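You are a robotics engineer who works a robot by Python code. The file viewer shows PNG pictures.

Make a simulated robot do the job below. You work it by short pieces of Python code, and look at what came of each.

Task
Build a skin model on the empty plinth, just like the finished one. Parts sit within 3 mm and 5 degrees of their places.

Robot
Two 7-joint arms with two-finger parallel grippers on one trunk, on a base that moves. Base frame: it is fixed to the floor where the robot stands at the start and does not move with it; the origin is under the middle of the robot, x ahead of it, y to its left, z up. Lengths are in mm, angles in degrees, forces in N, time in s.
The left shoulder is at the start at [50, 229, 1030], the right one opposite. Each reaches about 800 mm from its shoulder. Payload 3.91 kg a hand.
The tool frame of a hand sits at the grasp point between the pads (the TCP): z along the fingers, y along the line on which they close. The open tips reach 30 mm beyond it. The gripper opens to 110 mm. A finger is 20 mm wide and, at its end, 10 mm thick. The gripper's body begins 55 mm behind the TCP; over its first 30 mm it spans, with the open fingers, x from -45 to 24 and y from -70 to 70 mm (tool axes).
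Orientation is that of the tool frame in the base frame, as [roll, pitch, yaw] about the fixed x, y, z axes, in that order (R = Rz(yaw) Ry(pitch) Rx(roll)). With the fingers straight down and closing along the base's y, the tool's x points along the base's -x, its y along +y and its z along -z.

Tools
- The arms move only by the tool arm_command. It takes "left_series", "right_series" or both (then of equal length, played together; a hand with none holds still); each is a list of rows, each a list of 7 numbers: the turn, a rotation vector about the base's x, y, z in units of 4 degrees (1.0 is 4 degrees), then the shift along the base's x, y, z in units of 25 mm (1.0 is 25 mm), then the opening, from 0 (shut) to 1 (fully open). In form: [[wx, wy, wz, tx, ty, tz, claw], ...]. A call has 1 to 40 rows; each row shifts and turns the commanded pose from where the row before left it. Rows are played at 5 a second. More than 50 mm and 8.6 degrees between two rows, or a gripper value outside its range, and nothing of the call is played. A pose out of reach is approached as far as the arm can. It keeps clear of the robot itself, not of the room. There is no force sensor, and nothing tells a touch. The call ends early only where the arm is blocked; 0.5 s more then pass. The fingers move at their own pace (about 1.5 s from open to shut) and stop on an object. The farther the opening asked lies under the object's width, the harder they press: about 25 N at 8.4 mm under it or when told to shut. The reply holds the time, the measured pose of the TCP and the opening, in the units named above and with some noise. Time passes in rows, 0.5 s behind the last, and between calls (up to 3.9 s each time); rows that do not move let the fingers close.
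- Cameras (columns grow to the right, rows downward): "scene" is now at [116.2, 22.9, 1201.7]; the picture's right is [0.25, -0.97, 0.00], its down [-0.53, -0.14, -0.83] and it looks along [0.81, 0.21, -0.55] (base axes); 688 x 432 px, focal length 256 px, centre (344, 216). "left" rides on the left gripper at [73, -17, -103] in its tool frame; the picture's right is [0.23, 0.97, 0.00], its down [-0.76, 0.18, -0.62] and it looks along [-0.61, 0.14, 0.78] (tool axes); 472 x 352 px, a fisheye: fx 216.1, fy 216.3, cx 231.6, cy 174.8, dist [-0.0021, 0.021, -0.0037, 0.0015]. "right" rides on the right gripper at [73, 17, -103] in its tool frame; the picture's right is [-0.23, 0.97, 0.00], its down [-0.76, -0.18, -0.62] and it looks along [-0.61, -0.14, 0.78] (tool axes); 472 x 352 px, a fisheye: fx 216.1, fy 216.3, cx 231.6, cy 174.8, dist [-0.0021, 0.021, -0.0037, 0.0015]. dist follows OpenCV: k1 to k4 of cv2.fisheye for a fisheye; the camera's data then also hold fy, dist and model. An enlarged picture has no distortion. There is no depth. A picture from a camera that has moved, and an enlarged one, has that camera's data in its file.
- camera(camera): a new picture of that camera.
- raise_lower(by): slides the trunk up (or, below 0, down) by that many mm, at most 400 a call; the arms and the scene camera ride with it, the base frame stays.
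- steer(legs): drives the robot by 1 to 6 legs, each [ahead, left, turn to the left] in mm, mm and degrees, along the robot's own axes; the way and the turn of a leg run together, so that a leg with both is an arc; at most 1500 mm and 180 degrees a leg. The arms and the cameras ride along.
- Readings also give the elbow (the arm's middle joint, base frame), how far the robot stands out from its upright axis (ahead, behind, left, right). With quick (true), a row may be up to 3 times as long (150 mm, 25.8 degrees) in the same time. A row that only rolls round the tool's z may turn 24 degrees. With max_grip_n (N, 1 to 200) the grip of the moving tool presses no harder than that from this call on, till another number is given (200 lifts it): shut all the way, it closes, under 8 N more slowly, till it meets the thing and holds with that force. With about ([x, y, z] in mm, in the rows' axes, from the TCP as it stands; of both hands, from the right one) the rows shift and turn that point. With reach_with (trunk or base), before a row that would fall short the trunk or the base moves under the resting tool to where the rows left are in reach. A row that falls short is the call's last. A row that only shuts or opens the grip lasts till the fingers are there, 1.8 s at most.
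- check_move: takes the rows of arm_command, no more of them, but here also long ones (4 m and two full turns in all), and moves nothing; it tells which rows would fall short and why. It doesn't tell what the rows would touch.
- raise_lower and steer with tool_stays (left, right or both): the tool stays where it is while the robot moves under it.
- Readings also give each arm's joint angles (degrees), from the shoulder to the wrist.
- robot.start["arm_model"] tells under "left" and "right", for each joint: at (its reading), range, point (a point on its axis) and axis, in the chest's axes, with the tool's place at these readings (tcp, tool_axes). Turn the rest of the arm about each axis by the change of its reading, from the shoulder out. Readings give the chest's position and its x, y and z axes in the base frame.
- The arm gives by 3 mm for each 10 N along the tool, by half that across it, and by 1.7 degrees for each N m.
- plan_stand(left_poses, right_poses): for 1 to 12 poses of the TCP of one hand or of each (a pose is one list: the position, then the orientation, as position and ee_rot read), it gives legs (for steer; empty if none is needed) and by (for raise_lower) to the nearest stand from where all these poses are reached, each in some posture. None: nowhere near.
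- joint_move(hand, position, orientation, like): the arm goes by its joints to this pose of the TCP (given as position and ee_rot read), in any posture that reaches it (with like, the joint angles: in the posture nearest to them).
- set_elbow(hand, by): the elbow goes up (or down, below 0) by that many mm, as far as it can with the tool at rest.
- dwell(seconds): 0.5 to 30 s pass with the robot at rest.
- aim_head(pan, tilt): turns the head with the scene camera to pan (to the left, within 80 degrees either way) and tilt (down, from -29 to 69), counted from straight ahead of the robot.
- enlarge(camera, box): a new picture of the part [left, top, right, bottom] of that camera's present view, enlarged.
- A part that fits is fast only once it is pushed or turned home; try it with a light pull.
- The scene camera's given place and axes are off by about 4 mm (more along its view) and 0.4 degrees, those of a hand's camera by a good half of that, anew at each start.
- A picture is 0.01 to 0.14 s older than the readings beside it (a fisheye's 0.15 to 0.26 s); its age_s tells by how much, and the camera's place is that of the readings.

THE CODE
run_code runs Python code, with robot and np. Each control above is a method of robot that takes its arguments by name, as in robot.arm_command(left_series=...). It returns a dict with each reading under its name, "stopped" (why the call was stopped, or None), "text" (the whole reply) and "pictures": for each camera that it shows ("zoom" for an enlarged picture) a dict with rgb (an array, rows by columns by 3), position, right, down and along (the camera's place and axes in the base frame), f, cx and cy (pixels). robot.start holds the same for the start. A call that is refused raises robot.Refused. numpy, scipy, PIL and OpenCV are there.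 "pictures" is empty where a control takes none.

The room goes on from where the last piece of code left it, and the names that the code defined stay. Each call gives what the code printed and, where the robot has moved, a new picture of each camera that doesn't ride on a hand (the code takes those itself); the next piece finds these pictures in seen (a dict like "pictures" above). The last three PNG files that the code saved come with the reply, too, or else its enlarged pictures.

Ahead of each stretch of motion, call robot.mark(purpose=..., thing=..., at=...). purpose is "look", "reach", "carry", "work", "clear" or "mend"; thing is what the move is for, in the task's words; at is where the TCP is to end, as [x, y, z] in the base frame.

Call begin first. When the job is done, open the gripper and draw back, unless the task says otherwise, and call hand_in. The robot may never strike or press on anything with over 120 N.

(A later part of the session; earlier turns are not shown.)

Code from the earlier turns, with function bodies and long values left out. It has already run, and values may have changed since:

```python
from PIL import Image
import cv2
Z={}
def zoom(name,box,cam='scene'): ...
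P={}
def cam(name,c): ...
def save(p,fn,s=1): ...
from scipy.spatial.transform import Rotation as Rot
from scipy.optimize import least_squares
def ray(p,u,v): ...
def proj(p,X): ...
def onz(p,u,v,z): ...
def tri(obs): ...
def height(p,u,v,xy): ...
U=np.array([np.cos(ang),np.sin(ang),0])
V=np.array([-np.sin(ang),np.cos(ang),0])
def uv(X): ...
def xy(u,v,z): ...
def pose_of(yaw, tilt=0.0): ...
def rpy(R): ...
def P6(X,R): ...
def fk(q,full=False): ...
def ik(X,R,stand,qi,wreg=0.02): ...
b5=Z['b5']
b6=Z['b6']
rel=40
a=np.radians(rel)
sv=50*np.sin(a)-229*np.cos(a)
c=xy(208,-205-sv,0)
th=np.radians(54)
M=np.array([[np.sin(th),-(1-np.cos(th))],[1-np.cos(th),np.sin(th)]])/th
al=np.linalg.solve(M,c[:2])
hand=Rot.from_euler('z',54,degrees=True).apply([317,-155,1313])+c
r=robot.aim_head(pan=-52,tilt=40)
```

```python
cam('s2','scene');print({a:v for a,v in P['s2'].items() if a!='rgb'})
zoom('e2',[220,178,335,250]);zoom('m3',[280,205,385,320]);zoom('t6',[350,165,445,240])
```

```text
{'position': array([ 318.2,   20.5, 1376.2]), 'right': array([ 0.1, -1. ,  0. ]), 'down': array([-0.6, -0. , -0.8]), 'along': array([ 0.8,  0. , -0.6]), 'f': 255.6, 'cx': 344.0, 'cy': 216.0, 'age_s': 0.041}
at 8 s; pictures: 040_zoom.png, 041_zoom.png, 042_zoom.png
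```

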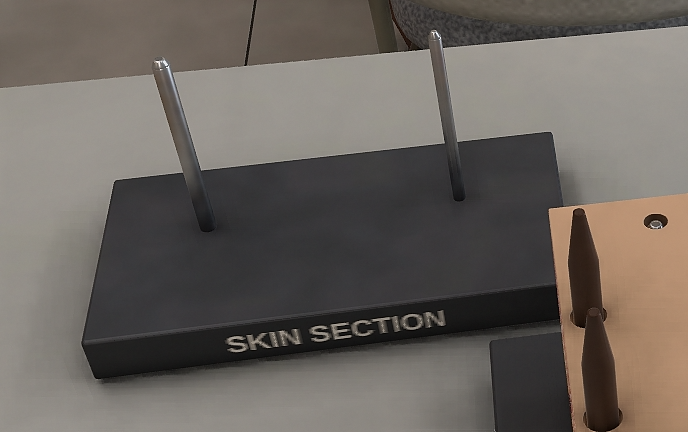

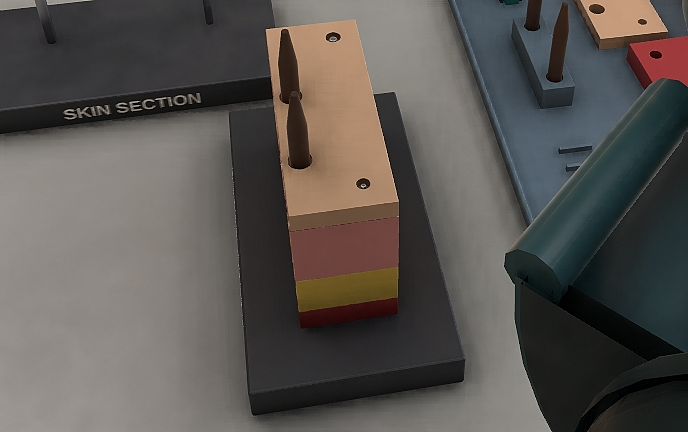

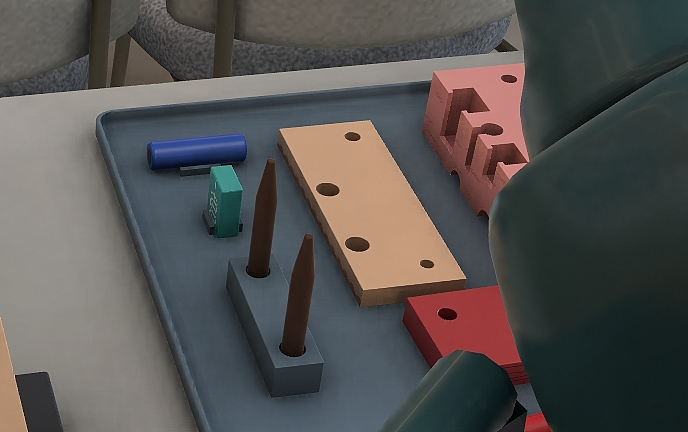

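```python
F=dict(
p1tip=[('e0',188,70),('m2',209,35),('e2',160,60)],
p2tip=[('e0',450,72),('m2',349,36),('e2',434,33)],
p1b=[('e0',199,273),('m2',214,130),('e2',207,227)],
p2b=[('e0',445,274),('m2',346,131),('e2',459,197)],
plFL=[('e0',76,332),('m2',150,174),('e2',82,344)],
plFLb=[('e0',80,379),('m2',152,195),('e2',95,380)],
plBL=[('e0',114,241),('m2',168,106),('e2',114,181)],
plBR=[('e0',541,245),('m2',398,108),('e2',552,132)],
redH1=[('t3',91,76),('t4',325,274),('t6',448,314)],
redH2=[('t3',496,76),('t4',541,275)],
redBL=[('t3',21,55),('t4',289,258),('t6',407,298)],
redBR=[('t3',517,56),('t4',558,259)],
redFL=[('t3',93,134),('t4',319,318)],
redFR=[('t3',622,134),('t4',604,318)],
redFLb=[('t3',82,182),('t4',314,340)],
yelH1=[('t3',82,229),('t5',217,205)],yelH2=[('t3',533,212),('t5',456,193)],
yelFL=[('t3',99,307),('t5',219,262)],yelFR=[('t1',657,229),('t5',532,246)],yelBL=[('t1',172,172),('t5',175,186)],yelBR=[('t3',551,183),('t5',469,172)],yelFLb=[('t3',73,404),('t5',211,304)],
epH1=[('t0',440,152),('t4',254,134),('t6',352,136)],epH2=[('t0',546,269),('t4',311,237),('t6',427,264)],
epA=[('t0',399,194),('t4',225,171),('t6',327,189)],epB=[('t0',440,244),('t4',247,215),('t6',357,244)],
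deH1=[('t2',273,89),('t4',408,95),('t6',509,78)],deH2=[('t2',431,213),('t4',484,196)],
deFL=[('t2',144,75),('t4',336,84),('t6',434,70)],deFR=[('t2',320,229),('t4',422,209)],deBR=[('t2',505,231),('t4',523,211)],
hairFar=[('t0',328,54),('t4',175,119),('t6',271,160)],hairNear=[('t0',380,113),('t4',201,174),('t6',308,235)],
hairFarB=[('t0',290,243),('t4',154,223),('t6',258,270)],hairNearB=[('t0',336,313),('t4',180,282),('t6',293,349)],
teal=[('t0',250,149),('t4',132,144),('t6',226,178)],
blueL=[('t0',135,153),('t4',66,131),('t6',151,156)],
mH1=[('m0',327,69),('m2',460,126),('m3',333,37)],mH2=[('m0',354,145),('m2',478,224),('m3',363,183)],
mHairF=[('m0',288,7),('m2',427,101),('m3',285,31)],mHairN=[('m0',296,33),('m2',432,140),('m3',295,93)],
mTopNL=[('m0',274,156),('m2',416,238),('m3',288,216)],mTopNR=[('m0',391,157),('m2',505,239),('m3',399,202)],mTopFL=[('m0',257,61),('m2',405,117),('m3',267,28)],
mBotNL=[('m0',265,330),('m2',409,352),('m3',301,327)],
)
G={}
for n,o in F.items():
    X,e_=tri([(Z[k],u,v) for k,u,v in o]);G[n]=X;print(n,X,uv(X),e_)
```

```text
p1tip [ 865.3  305.8 1002.7] [ 913.8   85.8 1002.7] [0.5, 0.5, 0.9]
p2tip [ 893.4  189.8 1002.7] [ 912.7  -33.5 1002.7] [0.5, 0.7, 0.6]
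p1b [866.5 306.9 906.6] [915.2  86.5 906.6] [0.4, 1.0, 0.8]
p2b [895.3 190.5 906.7] [914.8 -33.4 906.7] [0.4, 0.8, 0.7]
plFL [786.8 337.4 904.4] [845.3 135.6 904.4] [0.6, 0.9, 0.8]
plFLb [787.7 338.2 881.3] [846.3 136.1 881.3] [0.8, 1.5, 0.9]
plBL [898.9 364.2 906.3] [960.6 134.2 906.3] [0.3, 0.3, 0.4]
plBR [953.6 153.3 904.5] [962.2 -83.6 904.5] [0.3, 0.4, 0.4]
redH1 [ 882.1 -154.   899.9] [ 818.  -364.2  899.9] [0.4, 0.6, 0.5]
redH2 [ 913.5 -270.3  899.4] [ 820.1 -484.7  899.4] [0.2, 0.2]
redBL [ 893.5 -135.7  899.9] [ 833.6 -349.3  899.9] [0.3, 0.6, 0.4]
redBR [ 936.6 -283.2  897.4] [ 839.4 -502.9  897.4] [0.7, 0.7]
redFL [ 839.9 -148.1  899.2] [ 778.5 -348.3  899.2] [0.8, 0.8]
redFR [ 880.1 -295.   898.4] [ 781.7 -500.5  898.4] [0.1, 0.1]
redFLb [ 841.1 -149.2  883.7] [ 779.4 -349.6  883.7] [0.8, 0.8]
yelH1 [ 753.1 -132.2  909.4] [ 698.2 -311.7  909.4] [0.1, 0.1]
yelH2 [ 792.2 -246.1  909.8] [ 708.4 -431.7  909.8] [0.1, 0.1]
yelFL [ 709.3 -129.9  909.7] [ 656.3 -298.8  909.7] [0.5, 0.5]
yelFR [ 757.7 -272.2  910.4] [ 668.6 -448.6  910.4] [0.2, 0.2]
yelBL [ 762.1 -113.1  910.3] [ 711.6 -295.4  910.3] [0.2, 0.2]
yelBR [ 811.6 -255.5  910.1] [ 724.9 -445.5  910.1] [0.3, 0.3]
yelFLb [ 714.2 -132.7  879.9] [ 660.3 -302.6  879.9] [0.1, 0.1]
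epH1 [1044.  -125.5  896.1] [ 982.  -376.1  896.1] [0.3, 0.4, 0.2]
epH2 [ 925.9 -150.9  896.2] [ 861.3 -372.   896.2] [0.3, 0.3, 0.3]
epA [ 990.  -105.7  896.4] [ 934.5 -343.7  896.4] [0.2, 0.5, 0.3]
epB [ 941.  -116.5  896.3] [ 884.3 -342.2  896.3] [0.2, 0.4, 0.4]
deH1 [1063.1 -213.2  926.6] [ 979.1 -465.8  926.6] [0.4, 0.4, 0.3]
deH2 [ 948.8 -239.7  924.9] [ 861.8 -463.6  924.9] [0.1, 0.1]
deFL [1070.  -171.5  925.9] [ 996.  -427.   925.9] [0.1, 0.3, 0.3]
deFR [ 925.2 -203.5  924.8] [ 847.7 -422.8  924.8] [0.0, 0.0]
deBR [ 936.5 -257.7  925.3] [ 845.5 -478.1  925.3] [0.0, 0.0]
hairFar [907.4 -61.2 971.5] [ 865.1 -280.4  971.5] [0.4, 0.4, 0.3]
hairNear [849.6 -73.9 971.2] [ 806.  -278.6  971.2] [0.3, 0.7, 0.5]
hairFarB [905.5 -61.5 904.5] [ 863.3 -280.2  904.5] [0.2, 0.2, 0.1]
hairNearB [847.2 -74.6 904.2] [ 803.5 -278.7  904.2] [0.7, 0.7, 0.3]
teal [971.7 -47.1 915.7] [ 930.9 -282.3  915.7] [0.7, 1.9, 1.2]
blueL [1023.3   -8.2  892.3] [ 990.4 -257.2  892.3] [0.8, 0.7, 0.6]
mH1 [ 765.3   77.6 1003.9] [ 761.1 -111.2 1003.9] [0.3, 0.8, 0.6]
mH2 [ 649.9   50.9 1002.6] [ 642.7 -109.  1002.6] [0.4, 0.4, 0.4]
mHairF [ 712.6   96.5 1050.8] [ 714.7  -80.  1050.8] [0.3, 0.6, 0.5]
mHairN [ 664.3   85.4 1050.9] [ 665.1  -79.  1050.9] [0.4, 0.5, 0.8]
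mTopNL [ 626.5   86.8 1002. ] [ 628.8  -68.5 1002. ] [0.6, 0.3, 0.4]
mTopNR [ 638.1   32.2 1002.7] [ 626.7 -124.2 1002.7] [0.3, 0.7, 0.8]
mTopFL [ 772.   119.4 1002.9] [ 777.8  -72.3 1002.9] [0.7, 0.4, 0.7]
mBotNL [627.8  85.6 904.3] [629.8 -69.9 904.3] [0.3, 0.6, 0.3]
at 8 s; pictures: none, as the robot has not moved
```

```python
np.set_printoptions(precision=2,suppress=True,linewidth=170)
for i in range(4):
    r=robot.camera(camera='right');print(r.keys() if i==0 else '',r.get('right_position'),r.get('right_ee_rot'),r['pictures']['right']['position'],r['pictures']['right']['along']*100,r.get('clock'))
print(r['text'])
P['r2']=r['pictures']['right'];save(P['r2'],'r2.png',2)
print('artery',uv(onz(Z['t4'],334,376,891)),uv(onz(Z['t4'],436,366,891)),uv(onz(Z['t5'],243,181,891)),uv(onz(Z['t5'],348,171,891)))
z=zoom('g0',[0,0,290,185]);save(z,'g0.png')
```

```text
dict_keys(['stopped', 'text', 'taken', 'pictures']) None None [ 467.9  111.8 1415.3] [ 46.48  41.48 -78.23] None
 None None [ 467.9  111.8 1415.3] [ 46.48  41.48 -78.23] None
 None None [ 467.9  111.8 1415.3] [ 46.48  41.48 -78.23] None
 None None [ 467.9  111.8 1415.3] [ 46.48  41.48 -78.23] None
taken
artery [ 739.74 -343.76  891.  ] [ 748.65 -399.69  891.  ] [ 740.23 -343.31  891.  ] [ 749.16 -400.83  891.  ]
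at 8 s; pictures: r2.png, g0.png
```

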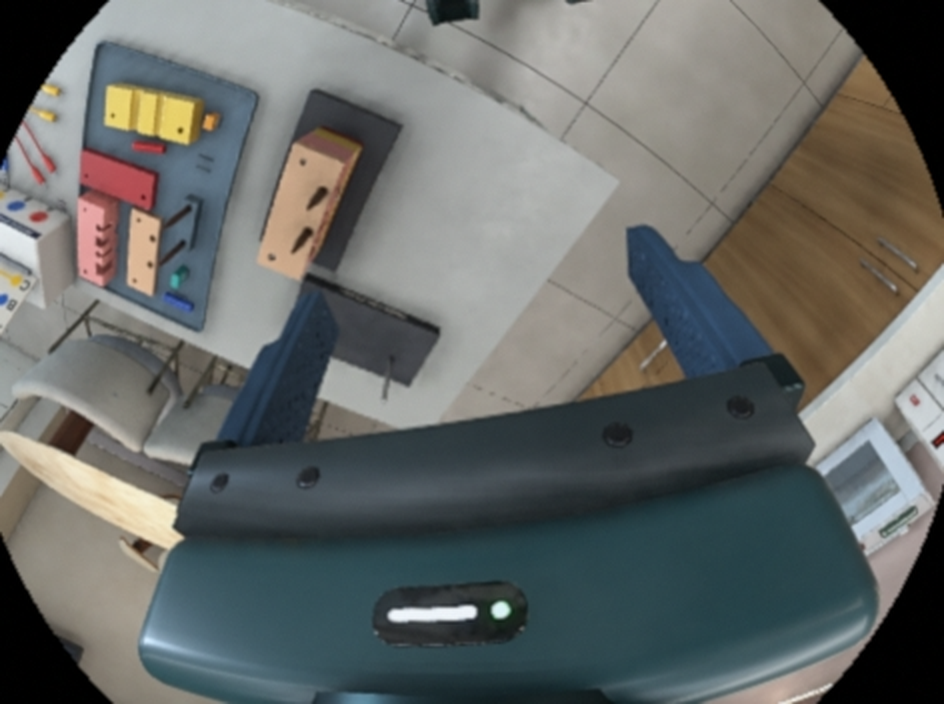

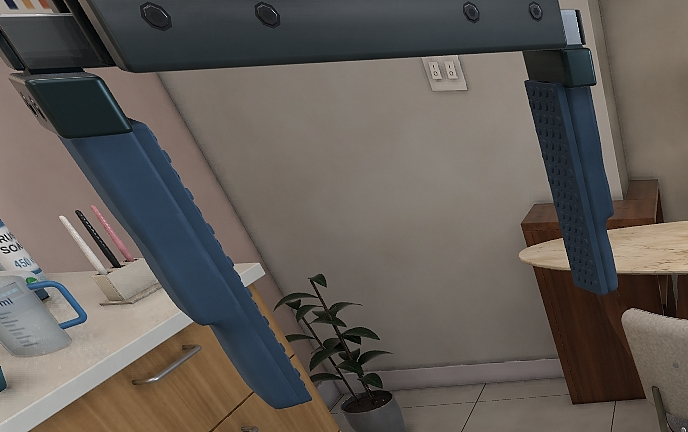

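```python
zoom('h0',[125,55,195,135],'right');zoom('h1',[30,20,130,160],'right');zoom('h2',[295,95,415,210],'right')
```

```text
at 8 s; pictures: 048_zoom.png, 049_zoom.png, 050_zoom.png
```

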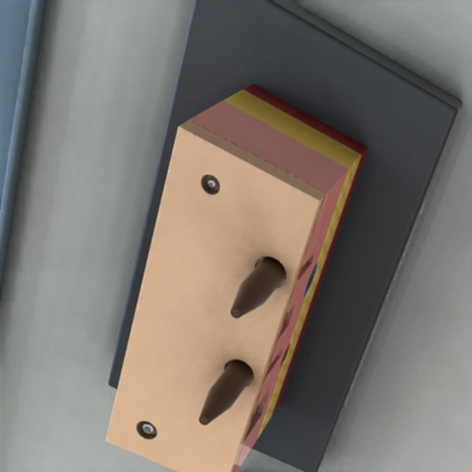

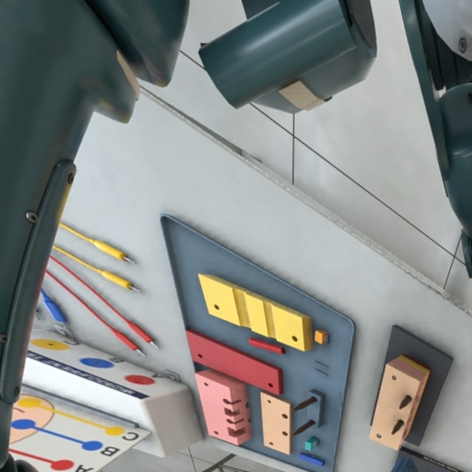

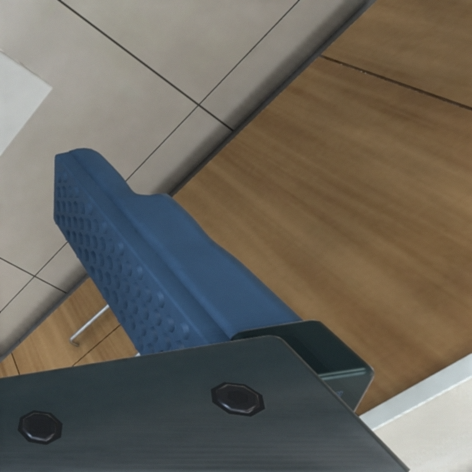

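```python
Xr=np.array([523.9,163.2,1313.8]);Rr=Rot.from_euler('xyz',[-179.9,0,-125.0],degrees=True).as_matrix()
def totool(p,X,R):
    q=dict(p);q['position']=R.T@(np.array(p['position'])-X)
    for k in('right','down','along'):q[k]=R.T@np.array(p[k])
    return q
def onplane(p,u,v,n,d):
    o,r_=ray(p,u,v);n=np.array(n,float);return o+r_*(d-o@n)/(r_@n)
h=totool(Z['h2'],Xr,Rr);print(h['position'])
for u,v in [(55,155),(75,149),(95,150),(128,183),(133,194),(168,194),(210,240),(300,318),(232,338),(320,321),(372,370),(195,343)]:
    print((u,v),onplane(h,u,v,[1,0,0],10))
for u,v in [(55,155),(54,218),(140,355),(195,343)]: print('pad',onplane(h,u,v,[0,1,0],55))
zoom('h3',[35,35,115,115],'right');zoom('h4',[35,85,110,160],'right')
```

```text
[  74.22   16.21 -101.53]
(55, 155) [10.   58.55 31.29]
(75, 149) [10.   63.84 32.25]
(95, 150) [10.   67.71 29.28]
(128, 183) [10.   67.71  9.81]
(133, 194) [10.   66.68  4.76]
(168, 194) [10.   72.54  1.97]
(210, 240) [ 10.    71.34 -16.52]
(300, 318) [ 10.    72.08 -39.62]
(232, 338) [ 10.    61.68 -41.43]
(320, 321) [ 10.    73.99 -40.87]
(372, 370) [ 10.    73.67 -51.06]
(195, 343) [ 10.    56.59 -41.24]
pad [15.39 55.   20.15]
pad [-1.54 55.   19.97]
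pad [ -3.1   55.   -29.71]
pad [ 12.53  55.   -43.62]
at 8 s; pictures: 051_zoom.png, 052_zoom.png
```

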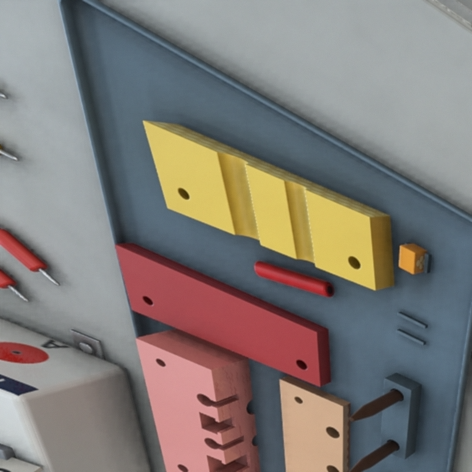

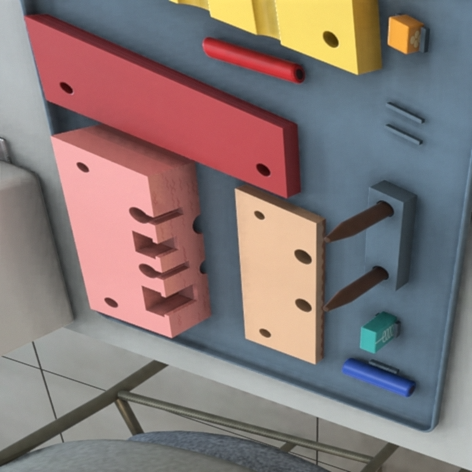

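```python
def ss(t):
    t=np.clip(t,0,1);return t*t*(3-2*t)
class S: pass
S.X=np.array([523.7,162.4,1313.3]);S.R=pose_of(55.0);S.g=1.0;S.log=[]
def mkrows(subs,n=None,grip=None):
    # subs: (t0,t1,dX[3],rotvec_deg[3] or yaw) overlapping smooth submovements; grip: (t0,t1,opening)
    n=n or int(np.ceil(max(s[1] for s in subs)))
    Xs=[S.X.copy()];Rs=[S.R.copy()];rows=[]
    for k in range(1,n+1):
        X=S.X.copy();R=S.R.copy()
        for s in subs:
            w=ss((k-s[0])/(s[1]-s[0]));X=X+w*np.array(s[2],float)
            if len(s)>3:
                rv=np.array([0,0,s[3]],float) if np.isscalar(s[3]) else np.array(s[3],float)
                R=Rot.from_rotvec(np.radians(rv)*w).as_matrix()@R
        g=S.g if grip is None else S.g+(grip[2]-S.g)*float(np.clip((k-grip[0])/(grip[1]-grip[0]),0,1))
        d=X-Xs[-1];w=np.degrees(Rot.from_matrix(R@Rs[-1].T).as_rotvec())
        assert np.linalg.norm(d)<49.5 and np.linalg.norm(w)<8.5,(k,np.linalg.norm(d),np.linalg.norm(w))
        rows.append([float(a) for a in np.r_[w/4,d/25,g]]);Xs.append(X);Rs.append(R)
    return rows,Xs,Rs
def yaw_of(R): return np.degrees(np.arctan2(-R[1,0],-R[0,0]))
def report(r):
    S.r=r;S.Xm=np.array(r['right_position']);S.Rm=Rot.from_euler('xyz',r['right_ee_rot'],degrees=True).as_matrix()
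    print('stopped',r['stopped'],'| cmd',uv(S.X),round(yaw_of(S.R),2),'| meas-cmd(uv)',uv(S.Xm-S.X),'rot',np.degrees(Rot.from_matrix(S.Rm@S.R.T).as_rotvec()),'| gap',r['right_finger_gap'],'| q',r['right_joint angles'],'elbow',uv(r['right_elbow']),'chest z',r['chest position'][2],'t',r['clock'])
    S.log.append((S.X.copy(),S.R.copy(),S.Xm.copy(),S.Rm.copy()))
def play(plan,**kw):
    rows,Xs,Rs=plan
    r=robot.arm_command(right_series=rows,**kw)
    S.X=Xs[-1];S.R=Rs[-1];S.g=rows[-1][6]
    report(r)
    extra=[l for l in r['text'].split('\n') if ':' not in l or 'short' in l or 'block' in l]
    if extra: print(extra)
    return r
def check(plan): print(robot.check_move(right_series=plan[0])['text'])
def mark(p,t,X): robot.mark(purpose=p,thing=t,at=[float(a) for a in X])
tgt=xy(808,-405,975);d=tgt-S.X
plan=mkrows([(0,24,[d[0],d[1],0],-74.9-55.0),(4,26,[0,0,d[2]])],grip=(10,22,66/110))
check(plan)
for X in plan[1][::2]: print(uv(X))
```

```text
right hand would fall short: row 11, 12, 13, 14, 15, 16, 17, 18, 19, 20, 21, 22, 23 (row 11: joint 1, 6 at its end (1 is at the shoulder); short by 22.0 mm and 5.0 degrees; another posture of the arm reaches the last pose; with reach_with the robot looks for a place from which the rows are in reach)
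[ 547.49   29.93 1313.3 ]
[ 552.61   21.37 1313.3 ]
[ 566.78   -2.29 1313.3 ]
[ 588.19  -38.03 1305.42]
[ 615.03  -82.83 1283.82]
[ 645.48 -133.67 1251.54]
[ 677.74 -187.54 1211.63]
[ 710.01 -241.4  1167.15]
[ 740.46 -292.24 1121.15]
[ 767.29 -337.04 1076.67]
[ 788.7  -372.78 1036.76]
[ 802.87 -396.44 1004.48]
[ 808.   -405.    982.88]
[ 808. -405.  975.]
at 8 s; pictures: scene
```

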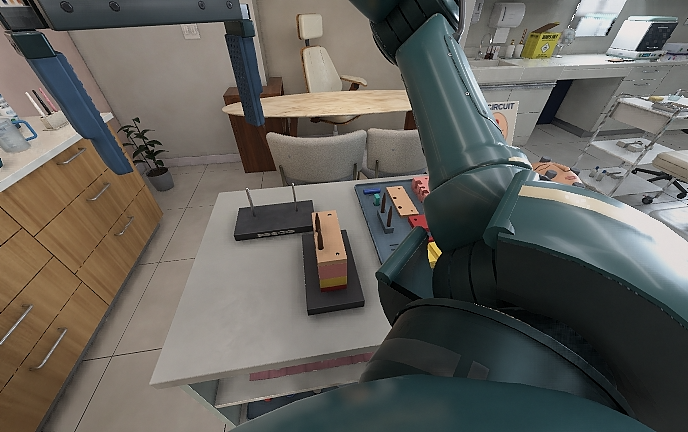

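```python
w1=xy(800,-10,1130);d=w1-S.X
plan1=mkrows([(0,24,[d[0],d[1],0],-74.9-55.0),(0,22,[0,0,d[2]])],grip=(10,22,66/110))
d2=tgt-w1
planall=mkrows([(0,24,[d[0],d[1],0],-74.9-55.0),(0,22,[0,0,d[2]]),(24,38,[d2[0],d2[1],0]),(29,40,[0,0,d2[2]])])
check(planall)
for X in planall[1][24:]: print(uv(X))
```

```text
every row is in reach
[ 800.  -10. 1130.]
[ 800.12  -15.76 1130.  ]
[ 800.44  -31.88 1130.  ]
[ 800.94  -56.64 1130.  ]
[ 801.59  -88.31 1130.  ]
[ 802.33 -125.16 1130.  ]
[ 803.15 -165.47 1126.39]
[ 804.   -207.5  1116.49]
[ 804.85 -249.53 1101.7 ]
[ 805.67 -289.84 1083.42]
[ 806.41 -326.69 1063.04]
[ 807.06 -358.36 1041.96]
[ 807.56 -383.12 1021.58]
[ 807.88 -399.24 1003.3 ]
[ 808.   -405.    988.51]
[ 808.   -405.    978.61]
[ 808. -405.  975.]
at 8 s; pictures: scene
```

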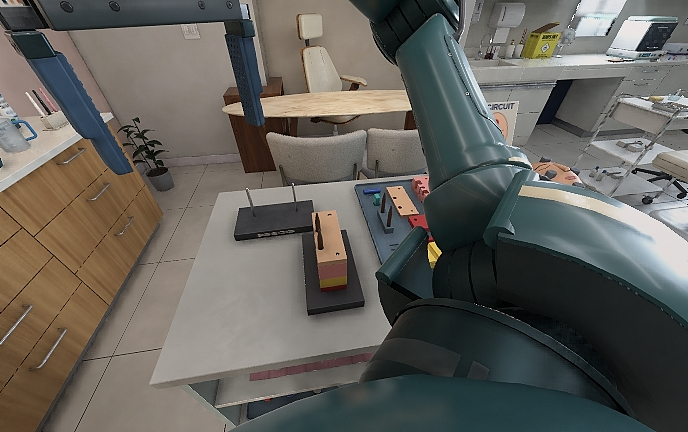

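```python
w1=xy(795,20,1130);d=w1-S.X
mark('reach','red muscle slab',xy(808,-405,917))
r=play(mkrows([(0,24,[d[0],d[1],0],-74.9-55.0),(0,22,[0,0,d[2]])]))
def snap(name):
    p=cam(name,'right');p['Xc']=S.X.copy();p['Rc']=S.R.copy();p['Xm']=S.Xm.copy();p['Rm']=S.Rm.copy();S.last=p;return p
def look(name,X,half=None,px=None,c='right'):
    p=S.last if c=='right' else robot.camera(camera='scene')['pictures']['scene']
    u,v=proj(p,X);dist=np.linalg.norm(np.array(X)-p['position'])
    h=px if px else half/dist*p['f']
    W,H=(472,352) if c=='right' else (688,432)
    hx=h if c=='right' else h*688/432
    hh=min(h,v,H-v);hw=min(hx,u,W-u)
    z=zoom(name,[float(u-hw),float(v-hh),float(u+hw),float(v+hh)],c)
    if c=='right':
        for k in('Xc','Rc','Xm','Rm'): z[k]=p[k]
        z['view']=id(p)
    return z
p=snap('a0');save(p,'a0.png',2)
save(look('a0m',xy(703,-70,960),80),'a0m.png',2)
save(look('a0p',xy(905,26,940),120),'a0p.png',2)
```

```text
stopped None | cmd [ 795.   20. 1130.] -74.9 | meas-cmd(uv) [-1.06  0.61 -0.9 ] rot [-0.14 -0.25 -0.1 ] | gap 110.0 | q [120.9, 51.9, -115.8, 87.3, -71.7, 90.5, -18.8] elbow [ 681.87 -258.91 1315.8 ] chest z 1213.2 t 12.6
at 13 s; pictures: scene, a0.png, a0m.png, a0p.png
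```

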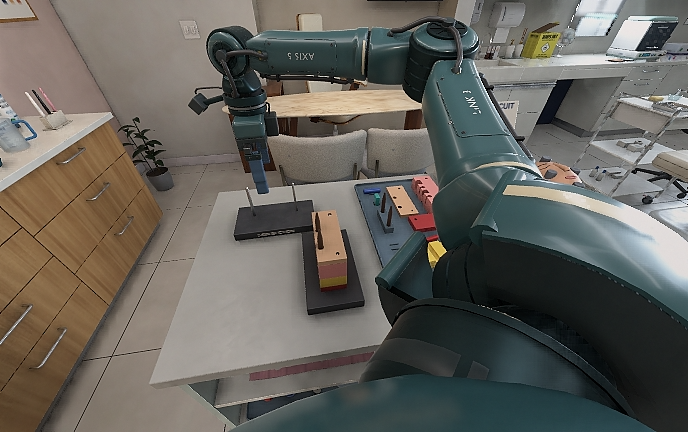

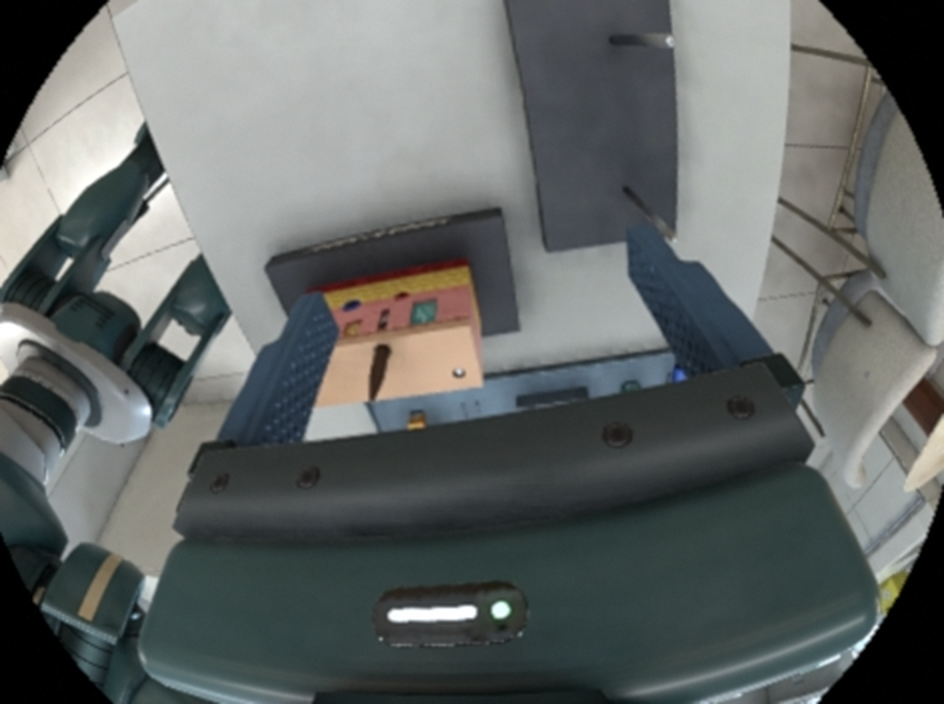

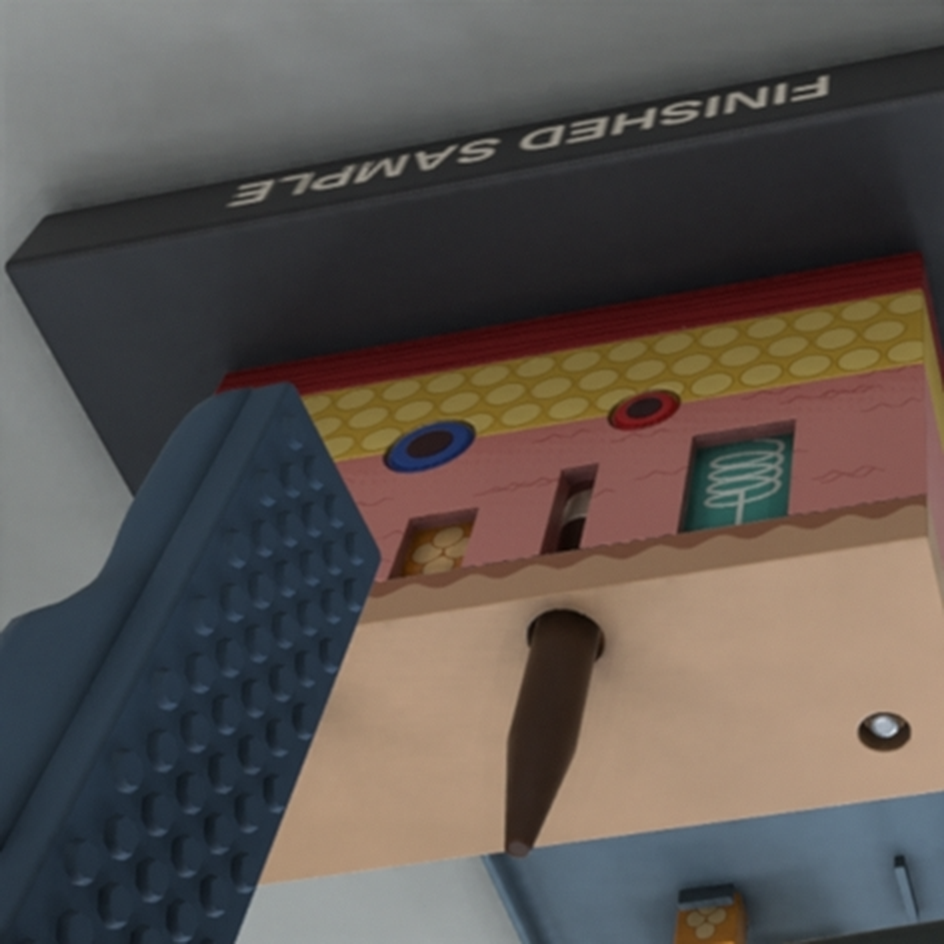

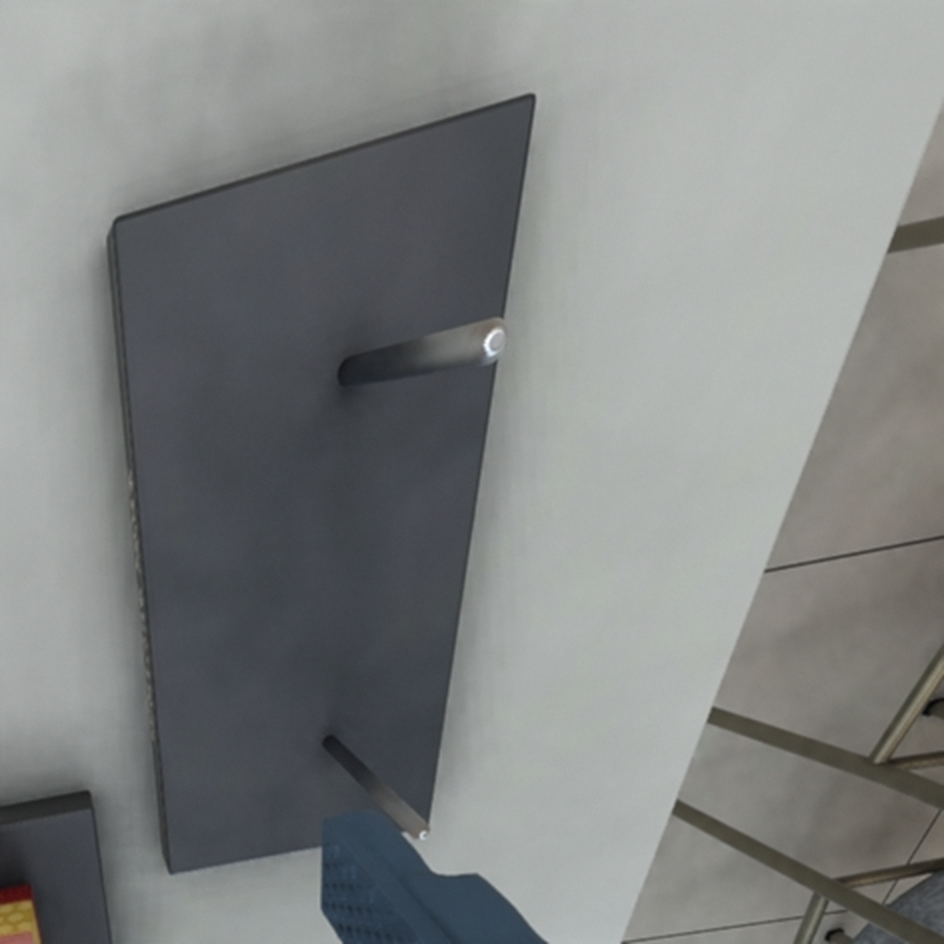

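```python
def ortho(p,C,ax,ay,w,h,s=8,grid=10,lab=None):
    # plane through C; picture x along ax, picture y (up) along ay; w,h in mm
    xs=(np.arange(int(w*s))+.5)/s-w/2;ys=h/2-(np.arange(int(h*s))+.5)/s
    Pn=np.array(C)[None,None]+xs[None,:,None]*np.array(ax)[None,None]+ys[:,None,None]*np.array(ay)[None,None]
    m=proj(p,Pn.reshape(-1,3)).reshape(len(ys),len(xs),2).astype(np.float32)-PIXOFF
    im=cv2.remap(np.ascontiguousarray(p['rgb']).astype(np.uint8),m[...,0],m[...,1],cv2.INTER_CUBIC)
    if grid:
        ov=im.copy();c0=np.array(C)@np.array(ax);c1=np.array(C)@np.array(ay);sg=lab or (1,1)
        for g in np.arange(np.ceil((c0-w/2)/grid)*grid,c0+w/2,grid):
            x=int(round((g-c0+w/2)*s-.5));cv2.line(ov,(x,0),(x,im.shape[0]),(0,255,255),1);cv2.putText(im,'%d'%(g*sg[0]),(x+2,12),0,.4,(255,255,0),1);cv2.putText(ov,'%d'%(g*sg[0]),(x+2,12),0,.4,(255,255,0),1)
        for g in np.arange(np.ceil((c1-h/2)/grid)*grid,c1+h/2,grid):
            y=int(round((c1+h/2-g)*s-.5));cv2.line(ov,(0,y),(im.shape[1],y),(0,255,255),1);cv2.putText(im,'%d'%(g*sg[1]),(2,y-2),0,.4,(255,255,0),1);cv2.putText(ov,'%d'%(g*sg[1]),(2,y-2),0,.4,(255,255,0),1)
        im=cv2.addWeighted(im,.7,ov,.3,0)
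    return im
PIXOFF=0.5
ZZ=np.array([0,0,1.])
def sv_(im,fn): Image.fromarray(im).save(fn)
a=look('a0p1',G['p1tip']-[0,0,20],px=39);b=look('a0p2',G['p2tip']-[0,0,20],px=39)
sv_(np.hstack([a['rgb'],b['rgb']]),'a0p12.png')
for n,X in dict(BL=G['plBL'],FL=G['plFL'],FR=xy(845,-84,905),b1=G['p1b'],b2=G['p2b'],mH1=G['mH1']).items(): look('a0'+n,X,px=30)
sv_(np.vstack([np.hstack([Z['a0'+n]['rgb'] for n in ns]) for ns in(('BL','FL','FR'),('b1','b2','mH1'))]),'a0c.png')
z=look('a0m2',xy(715,-70,970),px=45)
a_=np.radians(-1.45);ax=-(U*np.cos(a_)+V*np.sin(a_))
sv_(ortho(z,xy(715,-70.7,965),ax,ZZ,140,130,s=7,lab=(-1,1)),'face.png')
```

```text
Traceback (most recent call last):
  File "code22", line 20, in <module>
    for n,X in dict(BL=G['plBL'],FL=G['plFL'],FR=xy(845,-84,905),b1=G['p1b'],b2=G['p2b'],mH1=G['mH1']).items(): look('a0'+n,X,px=30)
                                                                                                                ~~~~^^^^^^^^^^^^^^^^
  File "code21", line 13, in look
    z=zoom(name,[float(u-hw),float(v-hh),float(u+hw),float(v+hh)],c)
  File "code2", line 5, in zoom
    r=robot.enlarge(camera=cam,box=box)
Refused: -19.138524984577714 is not a number from 0 to 352
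at 13 s; pictures: a0p12.png
```

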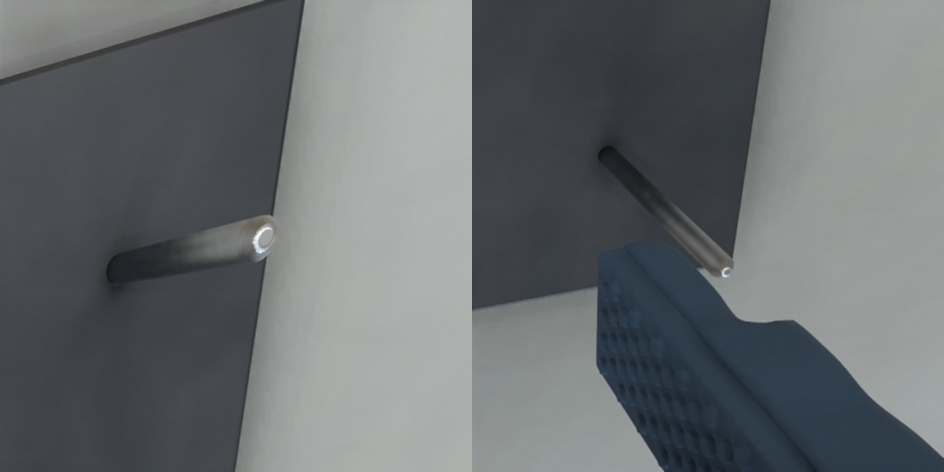

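```python
def look(name,X,half=None,px=None,c='right'):
    p=S.last if c=='right' else robot.camera(camera='scene')['pictures']['scene']
    u,v=proj(p,X);dist=np.linalg.norm(np.array(X)-p['position'])
    h=px if px else half/dist*p['f']
    W,H=(472,352) if c=='right' else (688,432)
    hx=h if c=='right' else h*688/432
    u=np.clip(u,hx,W-hx);v=np.clip(v,h,H-h)
    z=zoom(name,[float(u-hx),float(v-h),float(u+hx),float(v+h)],c)
    if c=='right':
        for k in('Xc','Rc','Xm','Rm'): z[k]=p[k]
        z['view']=id(p)
    return z
for n,X in dict(FR=xy(845,-84,905),mH1=G['mH1']).items(): look('a0'+n,X,px=30)
sv_(np.hstack([Z['a0'+n]['rgb'] for n in ('FR','mH1')]),'a0c.png')
z=look('a0m2',xy(715,-70,970),px=45)
a_=np.radians(-1.45);ax=-(U*np.cos(a_)+V*np.sin(a_))
sv_(ortho(z,xy(715,-70.7,965),ax,ZZ,140,130,s=7,lab=(-1,1)),'face.png')
print({k:(Z[k]['f'],Z[k]['cx'],Z[k]['cy']) for k in('a0p1','a0p2','a0FR','a0m2','a0p')})
X,e_=tri([(Z['a0p1'],265,237),(Z['e2'],160,60),(Z['e0'],188,70)]);print(uv(X),e_,uv(onz(Z['a0p1'],265,237,1002.7)))
X,e_=tri([(Z['a0p2'],727-472,272.5),(Z['e2'],434,33),(Z['e0'],450,72)]);print(uv(X),e_,uv(onz(Z['a0p2'],727-472,272.5,1002.7)))
z=look('sc_p',xy(900,26,1000),px=36,c='scene');save(z,'sc_p.png')
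```

```text
{'a0p1': (739.1, -209.2, 940.3), 'a0p2': (930.5, -251.8, 534.3), 'a0FR': (1546.6, -79.9, 568.4), 'a0m2': (1047.3, 447.1, 315.7), 'a0p': (369.4, 10.9, 521.4)}
[921.19  87.95 999.4 ] [2.1, 2.1, 1.7] [ 919.81   90.06 1002.7 ]
[920.   -32.66 998.91] [1.7, 1.4, 1.9] [ 918.05  -28.74 1002.7 ]
at 13 s; pictures: a0c.png, face.png, sc_p.png
```

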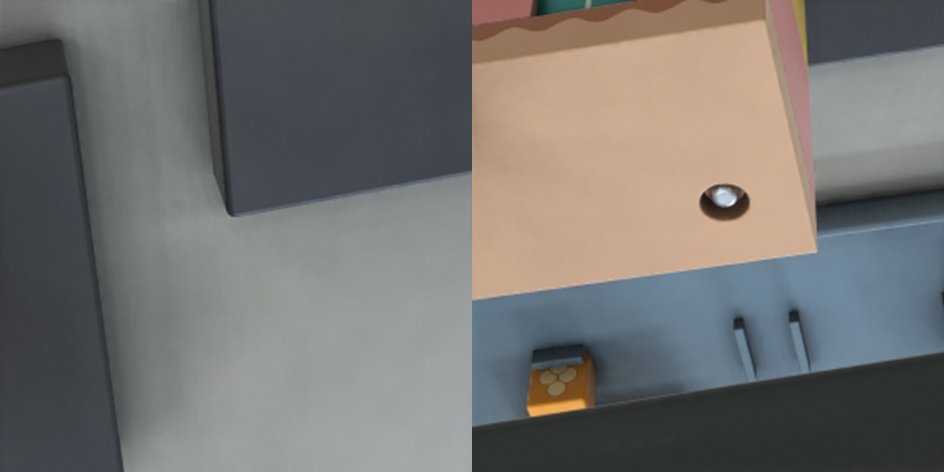

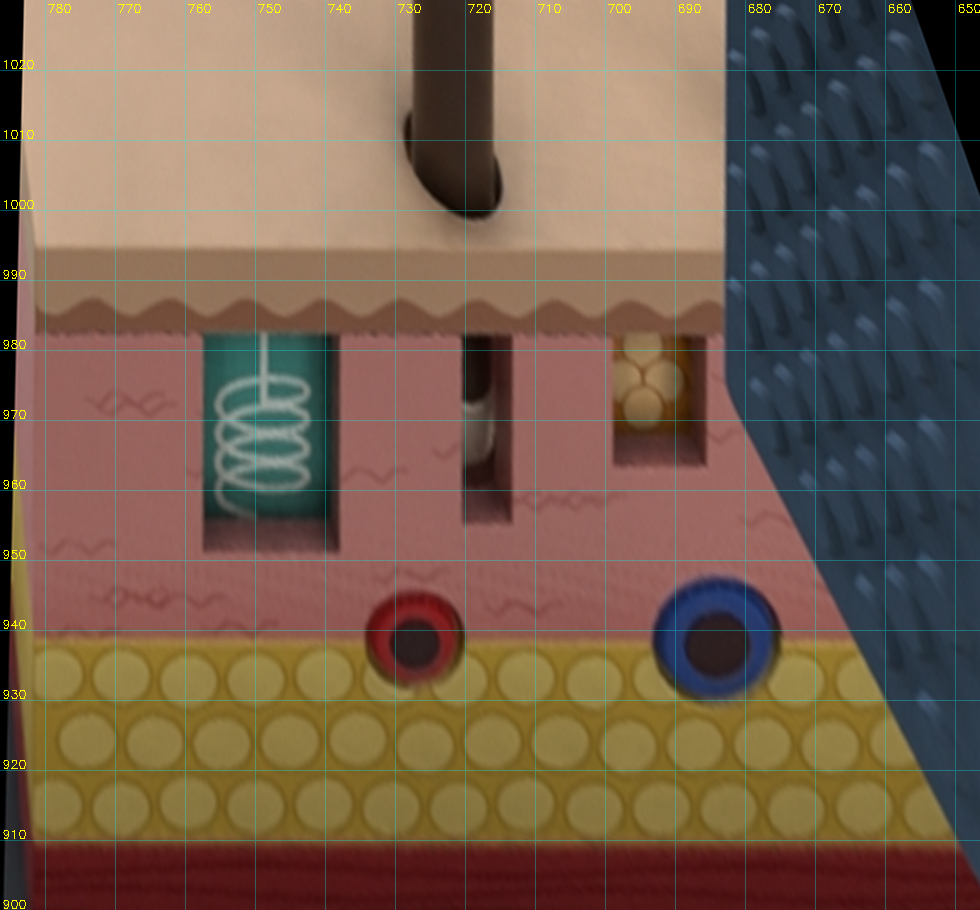

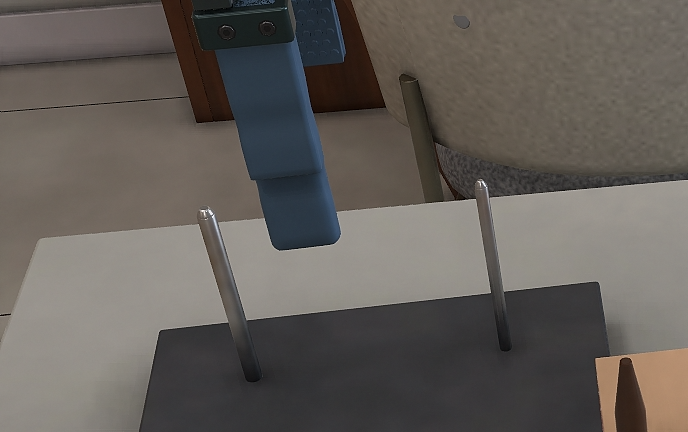

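```python
tgt=xy(812,-404,985);d=tgt-S.X
r=play(mkrows([(0,15,[d[0],d[1],0]),(5,17,[0,0,d[2]])],grip=(2,12,68/110)))
p=snap('a1');save(p,'a1.png',2)
save(look('a1w',xy(812,-400,900),100),'a1w.png',2)
```

```text
stopped None | cmd [ 812. -404.  985.] -74.9 | meas-cmd(uv) [-0.85  0.54  0.3 ] rot [-0.03  0.1   0.  ] | gap 67.8 | q [121.5, 113.1, -114.1, 88.1, -102.0, 94.9, -73.2] elbow [ 521.11 -479.81 1152.7 ] chest z 1215.2 t 16.3
at 16 s; pictures: scene, a1.png, a1w.png
```

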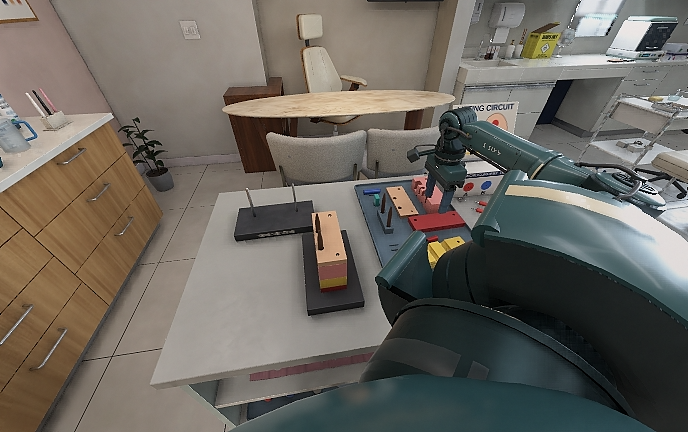

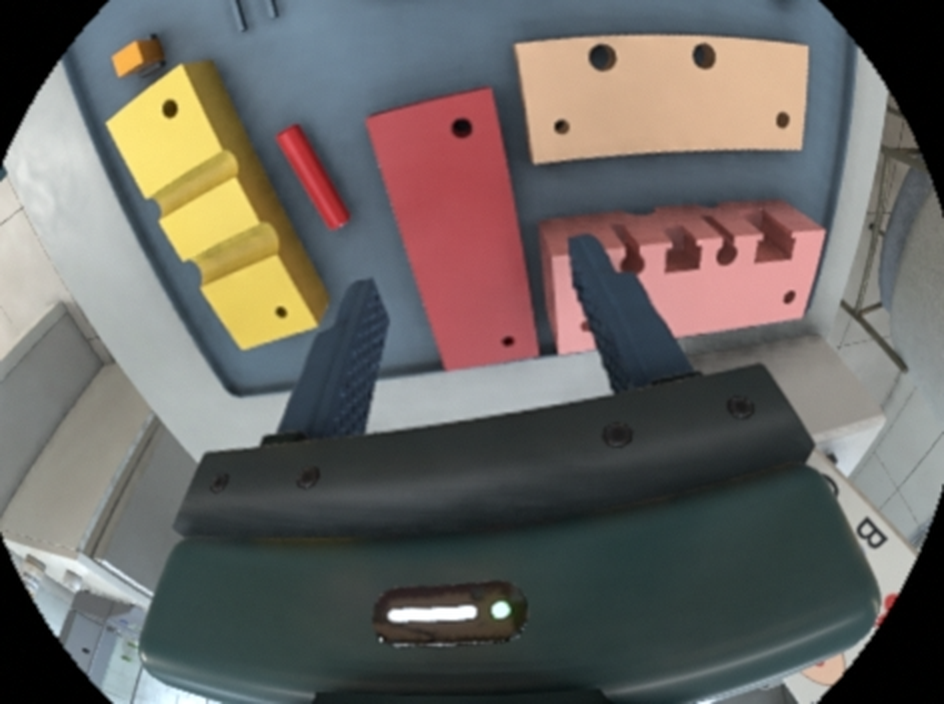

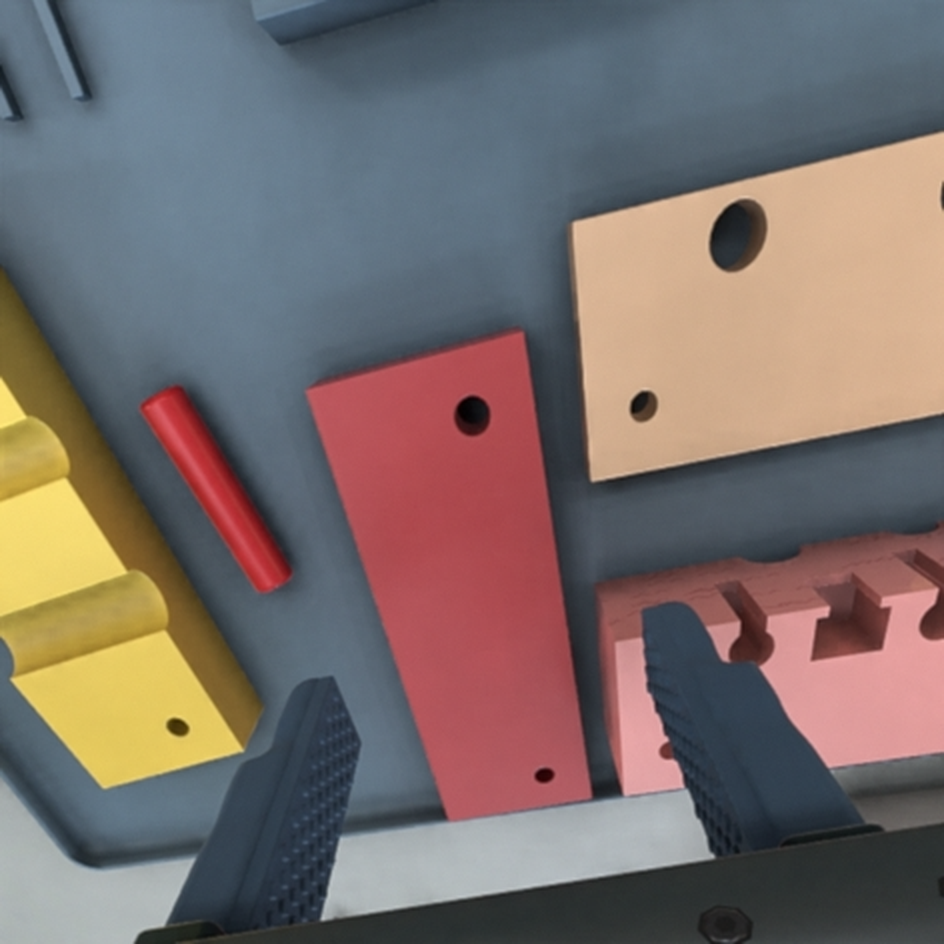

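```python
from scipy.ndimage import map_coordinates, gaussian_filter1d
def samp(p,Pn):
    m=proj(p,Pn.reshape(-1,3))-PIXOFF
    im=np.asarray(p['rgb']).astype(np.float32)
    out=np.stack([map_coordinates(im[...,c],[m[:,1],m[:,0]],order=1,mode='nearest') for c in range(3)],-1)
    return out.reshape(Pn.shape)
def circle(p,X0,r0,span=3.0,iters=3,arc=None):
    C=np.array(X0,float);r=r0
    for it in range(iters):
        th=np.linspace(0,2*np.pi,72,endpoint=False) if arc is None else np.radians(np.linspace(arc[0],arc[1],60))
        sp=span if it==0 else 1.6
        rr=np.arange(max(r-sp,0.3),r+sp,0.05)
        D=np.stack([np.cos(th),np.sin(th),0*th],-1)
        I=samp(p,C+rr[None,:,None]*D[:,None,:])
        out=np.median(I[:,-8:],axis=(0,1));dist=np.linalg.norm(I-out,axis=-1)
        g=-gaussian_filter1d(dist,3,axis=1,order=1)
        pts_=[]
        for i in range(len(th)):
            gi=g[i];mx=gi.max()
            c=[j for j in range(2,len(gi)-2) if gi[j]>=gi[j-1] and gi[j]>gi[j+1] and gi[j]>0.45*mx]
            if c: pts_.append(C[:2]+rr[c[-1]]*D[i,:2])
        pts_=np.array(pts_)
        s=least_squares(lambda a:np.linalg.norm(pts_-a[:2],axis=1)-a[2],[C[0],C[1],r],loss='cauchy',f_scale=0.15)
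        C[:2]=s.x[:2];r=s.x[2]
    return C,r,float(np.median(np.abs(s.fun)))
def blob(p,X0,R=9):
    xs=np.arange(-R,R,0.2);gx,gy=np.meshgrid(xs,xs);Pn=np.array(X0)+np.stack([gx,gy,0*gx],-1)
    I=samp(p,Pn);bg=np.median(I.reshape(-1,3),0);d=np.linalg.norm(I-bg,axis=-1)
    n,lab,st,cen=cv2.connectedComponentsWithStats((d>0.45*np.percentile(d,97)).astype(np.uint8))
    best=min([i for i in range(1,n) if st[i,4]>250],key=lambda i:np.linalg.norm(cen[i]-len(xs)/2))
    return np.array(X0)+[xs[0]+cen[best][0]*.2,xs[0]+cen[best][1]*.2,0]
RAD=dict(redH1=5.3,redH2=4,yelH1=5.3,yelH2=4,epH1=5.3,epH2=4,deH1=5.3,deH2=4,epA=7,epB=7,mH1=5.3,mH2=4)
OBS=[]  # (name, picture, u, v)
def addhole(n,p,X0):
    C,r,e=circle(p,X0,RAD[n]);u,v=proj(p,C);OBS.append((n,p,u,v));return C,r,e
for k,p in Z.items():
    p['name']=k
for n in RAD:
    for k,u,v in F[n]:
        C,r,e=addhole(n,Z[k],onz(Z[k],u,v,G[n][2]));print(n,k,uv(C),round(r,2),round(e,2))
for n,k,u,v in [('mH1','h0',147,430),('mH2','h0',211,184),('yelH1','h3',354,263),('yelH2','h3',184,194),('redH1','h4',264,170),('redH2','h4',67,88),('epH2','h4',259,215),('epH1','h4',265,332),('epA','h4',303,305),('epB','h4',303,257),('deH1','h4',111,302),('deH2','h4',84,167),('mH1','a0mH1',724-472,202)]:
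    C,r,e=addhole(n,Z[k],onz(Z[k],u,v,G[n][2]));print(n,k,uv(C),round(r,2),round(e,2))
for n,(u,v) in dict(redH1=(462,127),redH2=(508,341),yelH1=(169,108),yelH2=(281,312),epH2=(562,127),epH1=(782,120),epA=(704,56),epB=(602,57),deH1=(790,297)).items():
    X0=onz(P['a1'],u/2,v/2,G[n][2]);z=look('a1'+n,X0,px=36);z['name']='a1'+n
    C,r,e=addhole(n,z,X0);print(n,'a1',uv(C),round(r,2),round(e,2))
z=look('s3t',xy(850,-400,900),px=36,c='scene');z['name']='s3t';save(z,'s3t.png',1.5)
```

```text
redH1 t3 [ 817.21 -363.69  899.92] 4.59 0.1
redH1 t4 [ 818.41 -364.48  899.92] 4.53 0.11
redH1 t6 [ 817.31 -364.11  899.92] 4.58 0.08
redH2 t3 [ 819.66 -484.71  899.35] 3.64 0.14
redH2 t4 [ 820.19 -485.09  899.35] 3.6 0.11
yelH1 t3 [ 698.16 -311.75  909.42] 4.65 0.06
yelH1 t5 [ 697.66 -311.62  909.42] 4.64 0.06
yelH2 t3 [ 708.   -431.58  909.83] 3.62 0.05
yelH2 t5 [ 707.68 -431.41  909.83] 3.63 0.06
epH1 t0 [ 981.58 -375.79  896.09] 4.6 0.13
epH1 t4 [ 982.51 -376.48  896.09] 4.52 0.14
epH1 t6 [ 980.93 -376.    896.09] 4.55 0.1
epH2 t0 [ 860.7  -371.57  896.24] 3.62 0.1
epH2 t4 [ 862.14 -372.48  896.24] 3.56 0.1
epH2 t6 [ 860.85 -372.09  896.24] 3.55 0.06
deH1 t2 [ 977.87 -465.15  926.56] 4.57 0.09
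deH1 t4 [ 979.31 -466.    926.56] 4.51 0.1
deH1 t6 [ 977.75 -465.35  926.56] 4.46 0.05
deH2 t2 [ 861.82 -463.7   924.89] 3.58 0.1
deH2 t4 [ 861.68 -463.78  924.89] 3.43 0.07
epA t0 [ 933.19 -343.36  896.4 ] 6.36 0.1
epA t4 [ 934.74 -344.19  896.4 ] 6.36 0.14
epA t6 [ 933.39 -343.8   896.4 ] 6.35 0.05
epB t0 [ 883.43 -341.78  896.28] 6.42 0.1
epB t4 [ 884.91 -342.65  896.28] 6.39 0.1
epB t6 [ 883.57 -342.35  896.28] 6.35 0.09
mH1 m0 [ 759.06 -110.8  1003.93] 4.63 0.13
mH1 m2 [ 761.32 -111.37 1003.93] 4.61 0.11
mH1 m3 [ 760.02 -111.47 1003.93] 4.53 0.06
mH2 m0 [ 642.61 -108.9  1002.58] 3.65 0.08
mH2 m2 [ 643.15 -109.29 1002.58] 3.6 0.11
mH2 m3 [ 641.78 -109.25 1002.58] 3.6 0.05
mH1 h0 [ 754.41 -104.09 1003.93] 4.51 0.05
mH2 h0 [ 636.04 -102.94 1002.58] 3.61 0.03
yelH1 h3 [ 689.56 -304.64  909.42] 4.5 0.1
yelH2 h3 [ 700.38 -424.06  909.83] 3.56 0.1
redH1 h4 [ 811.22 -355.9   899.92] 4.4 0.09
redH2 h4 [ 813.03 -476.06  899.35] 3.5 0.12
epH2 h4 [ 854.53 -363.31  896.24] 3.44 0.1
epH1 h4 [ 973.01 -365.77  896.09] 4.38 0.19
epA h4 [ 926.13 -334.37  896.4 ] 6.16 0.15
epB h4 [ 876.89 -333.4   896.28] 6.22 0.14
deH1 h4 [ 970.67 -454.49  926.56] 4.34 0.13
deH2 h4 [ 853.57 -453.9   924.89] 3.42 0.11
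mH1 a0mH1 [ 765.55 -104.52 1003.93] 4.55 0.05
redH1 a1 [ 820.4  -360.77  899.92] 4.56 0.05
redH2 a1 [ 821.59 -477.52  899.35] 3.6 0.05
yelH1 a1 [ 697.9  -308.26  909.42] 4.61 0.01
yelH2 a1 [ 709.54 -425.7   909.83] 3.56 0.05
epH2 a1 [ 863.26 -368.24  896.24] 3.54 0.0
epH1 a1 [ 980.53 -371.27  896.09] 4.52 0.05
epA a1 [ 934.3  -340.26  896.4 ] 6.27 0.05
epB a1 [ 885.54 -339.06  896.28] 6.27 0.01
deH1 a1 [ 976.63 -457.97  926.56] 4.38 0.05
at 16 s; pictures: s3t.png
```

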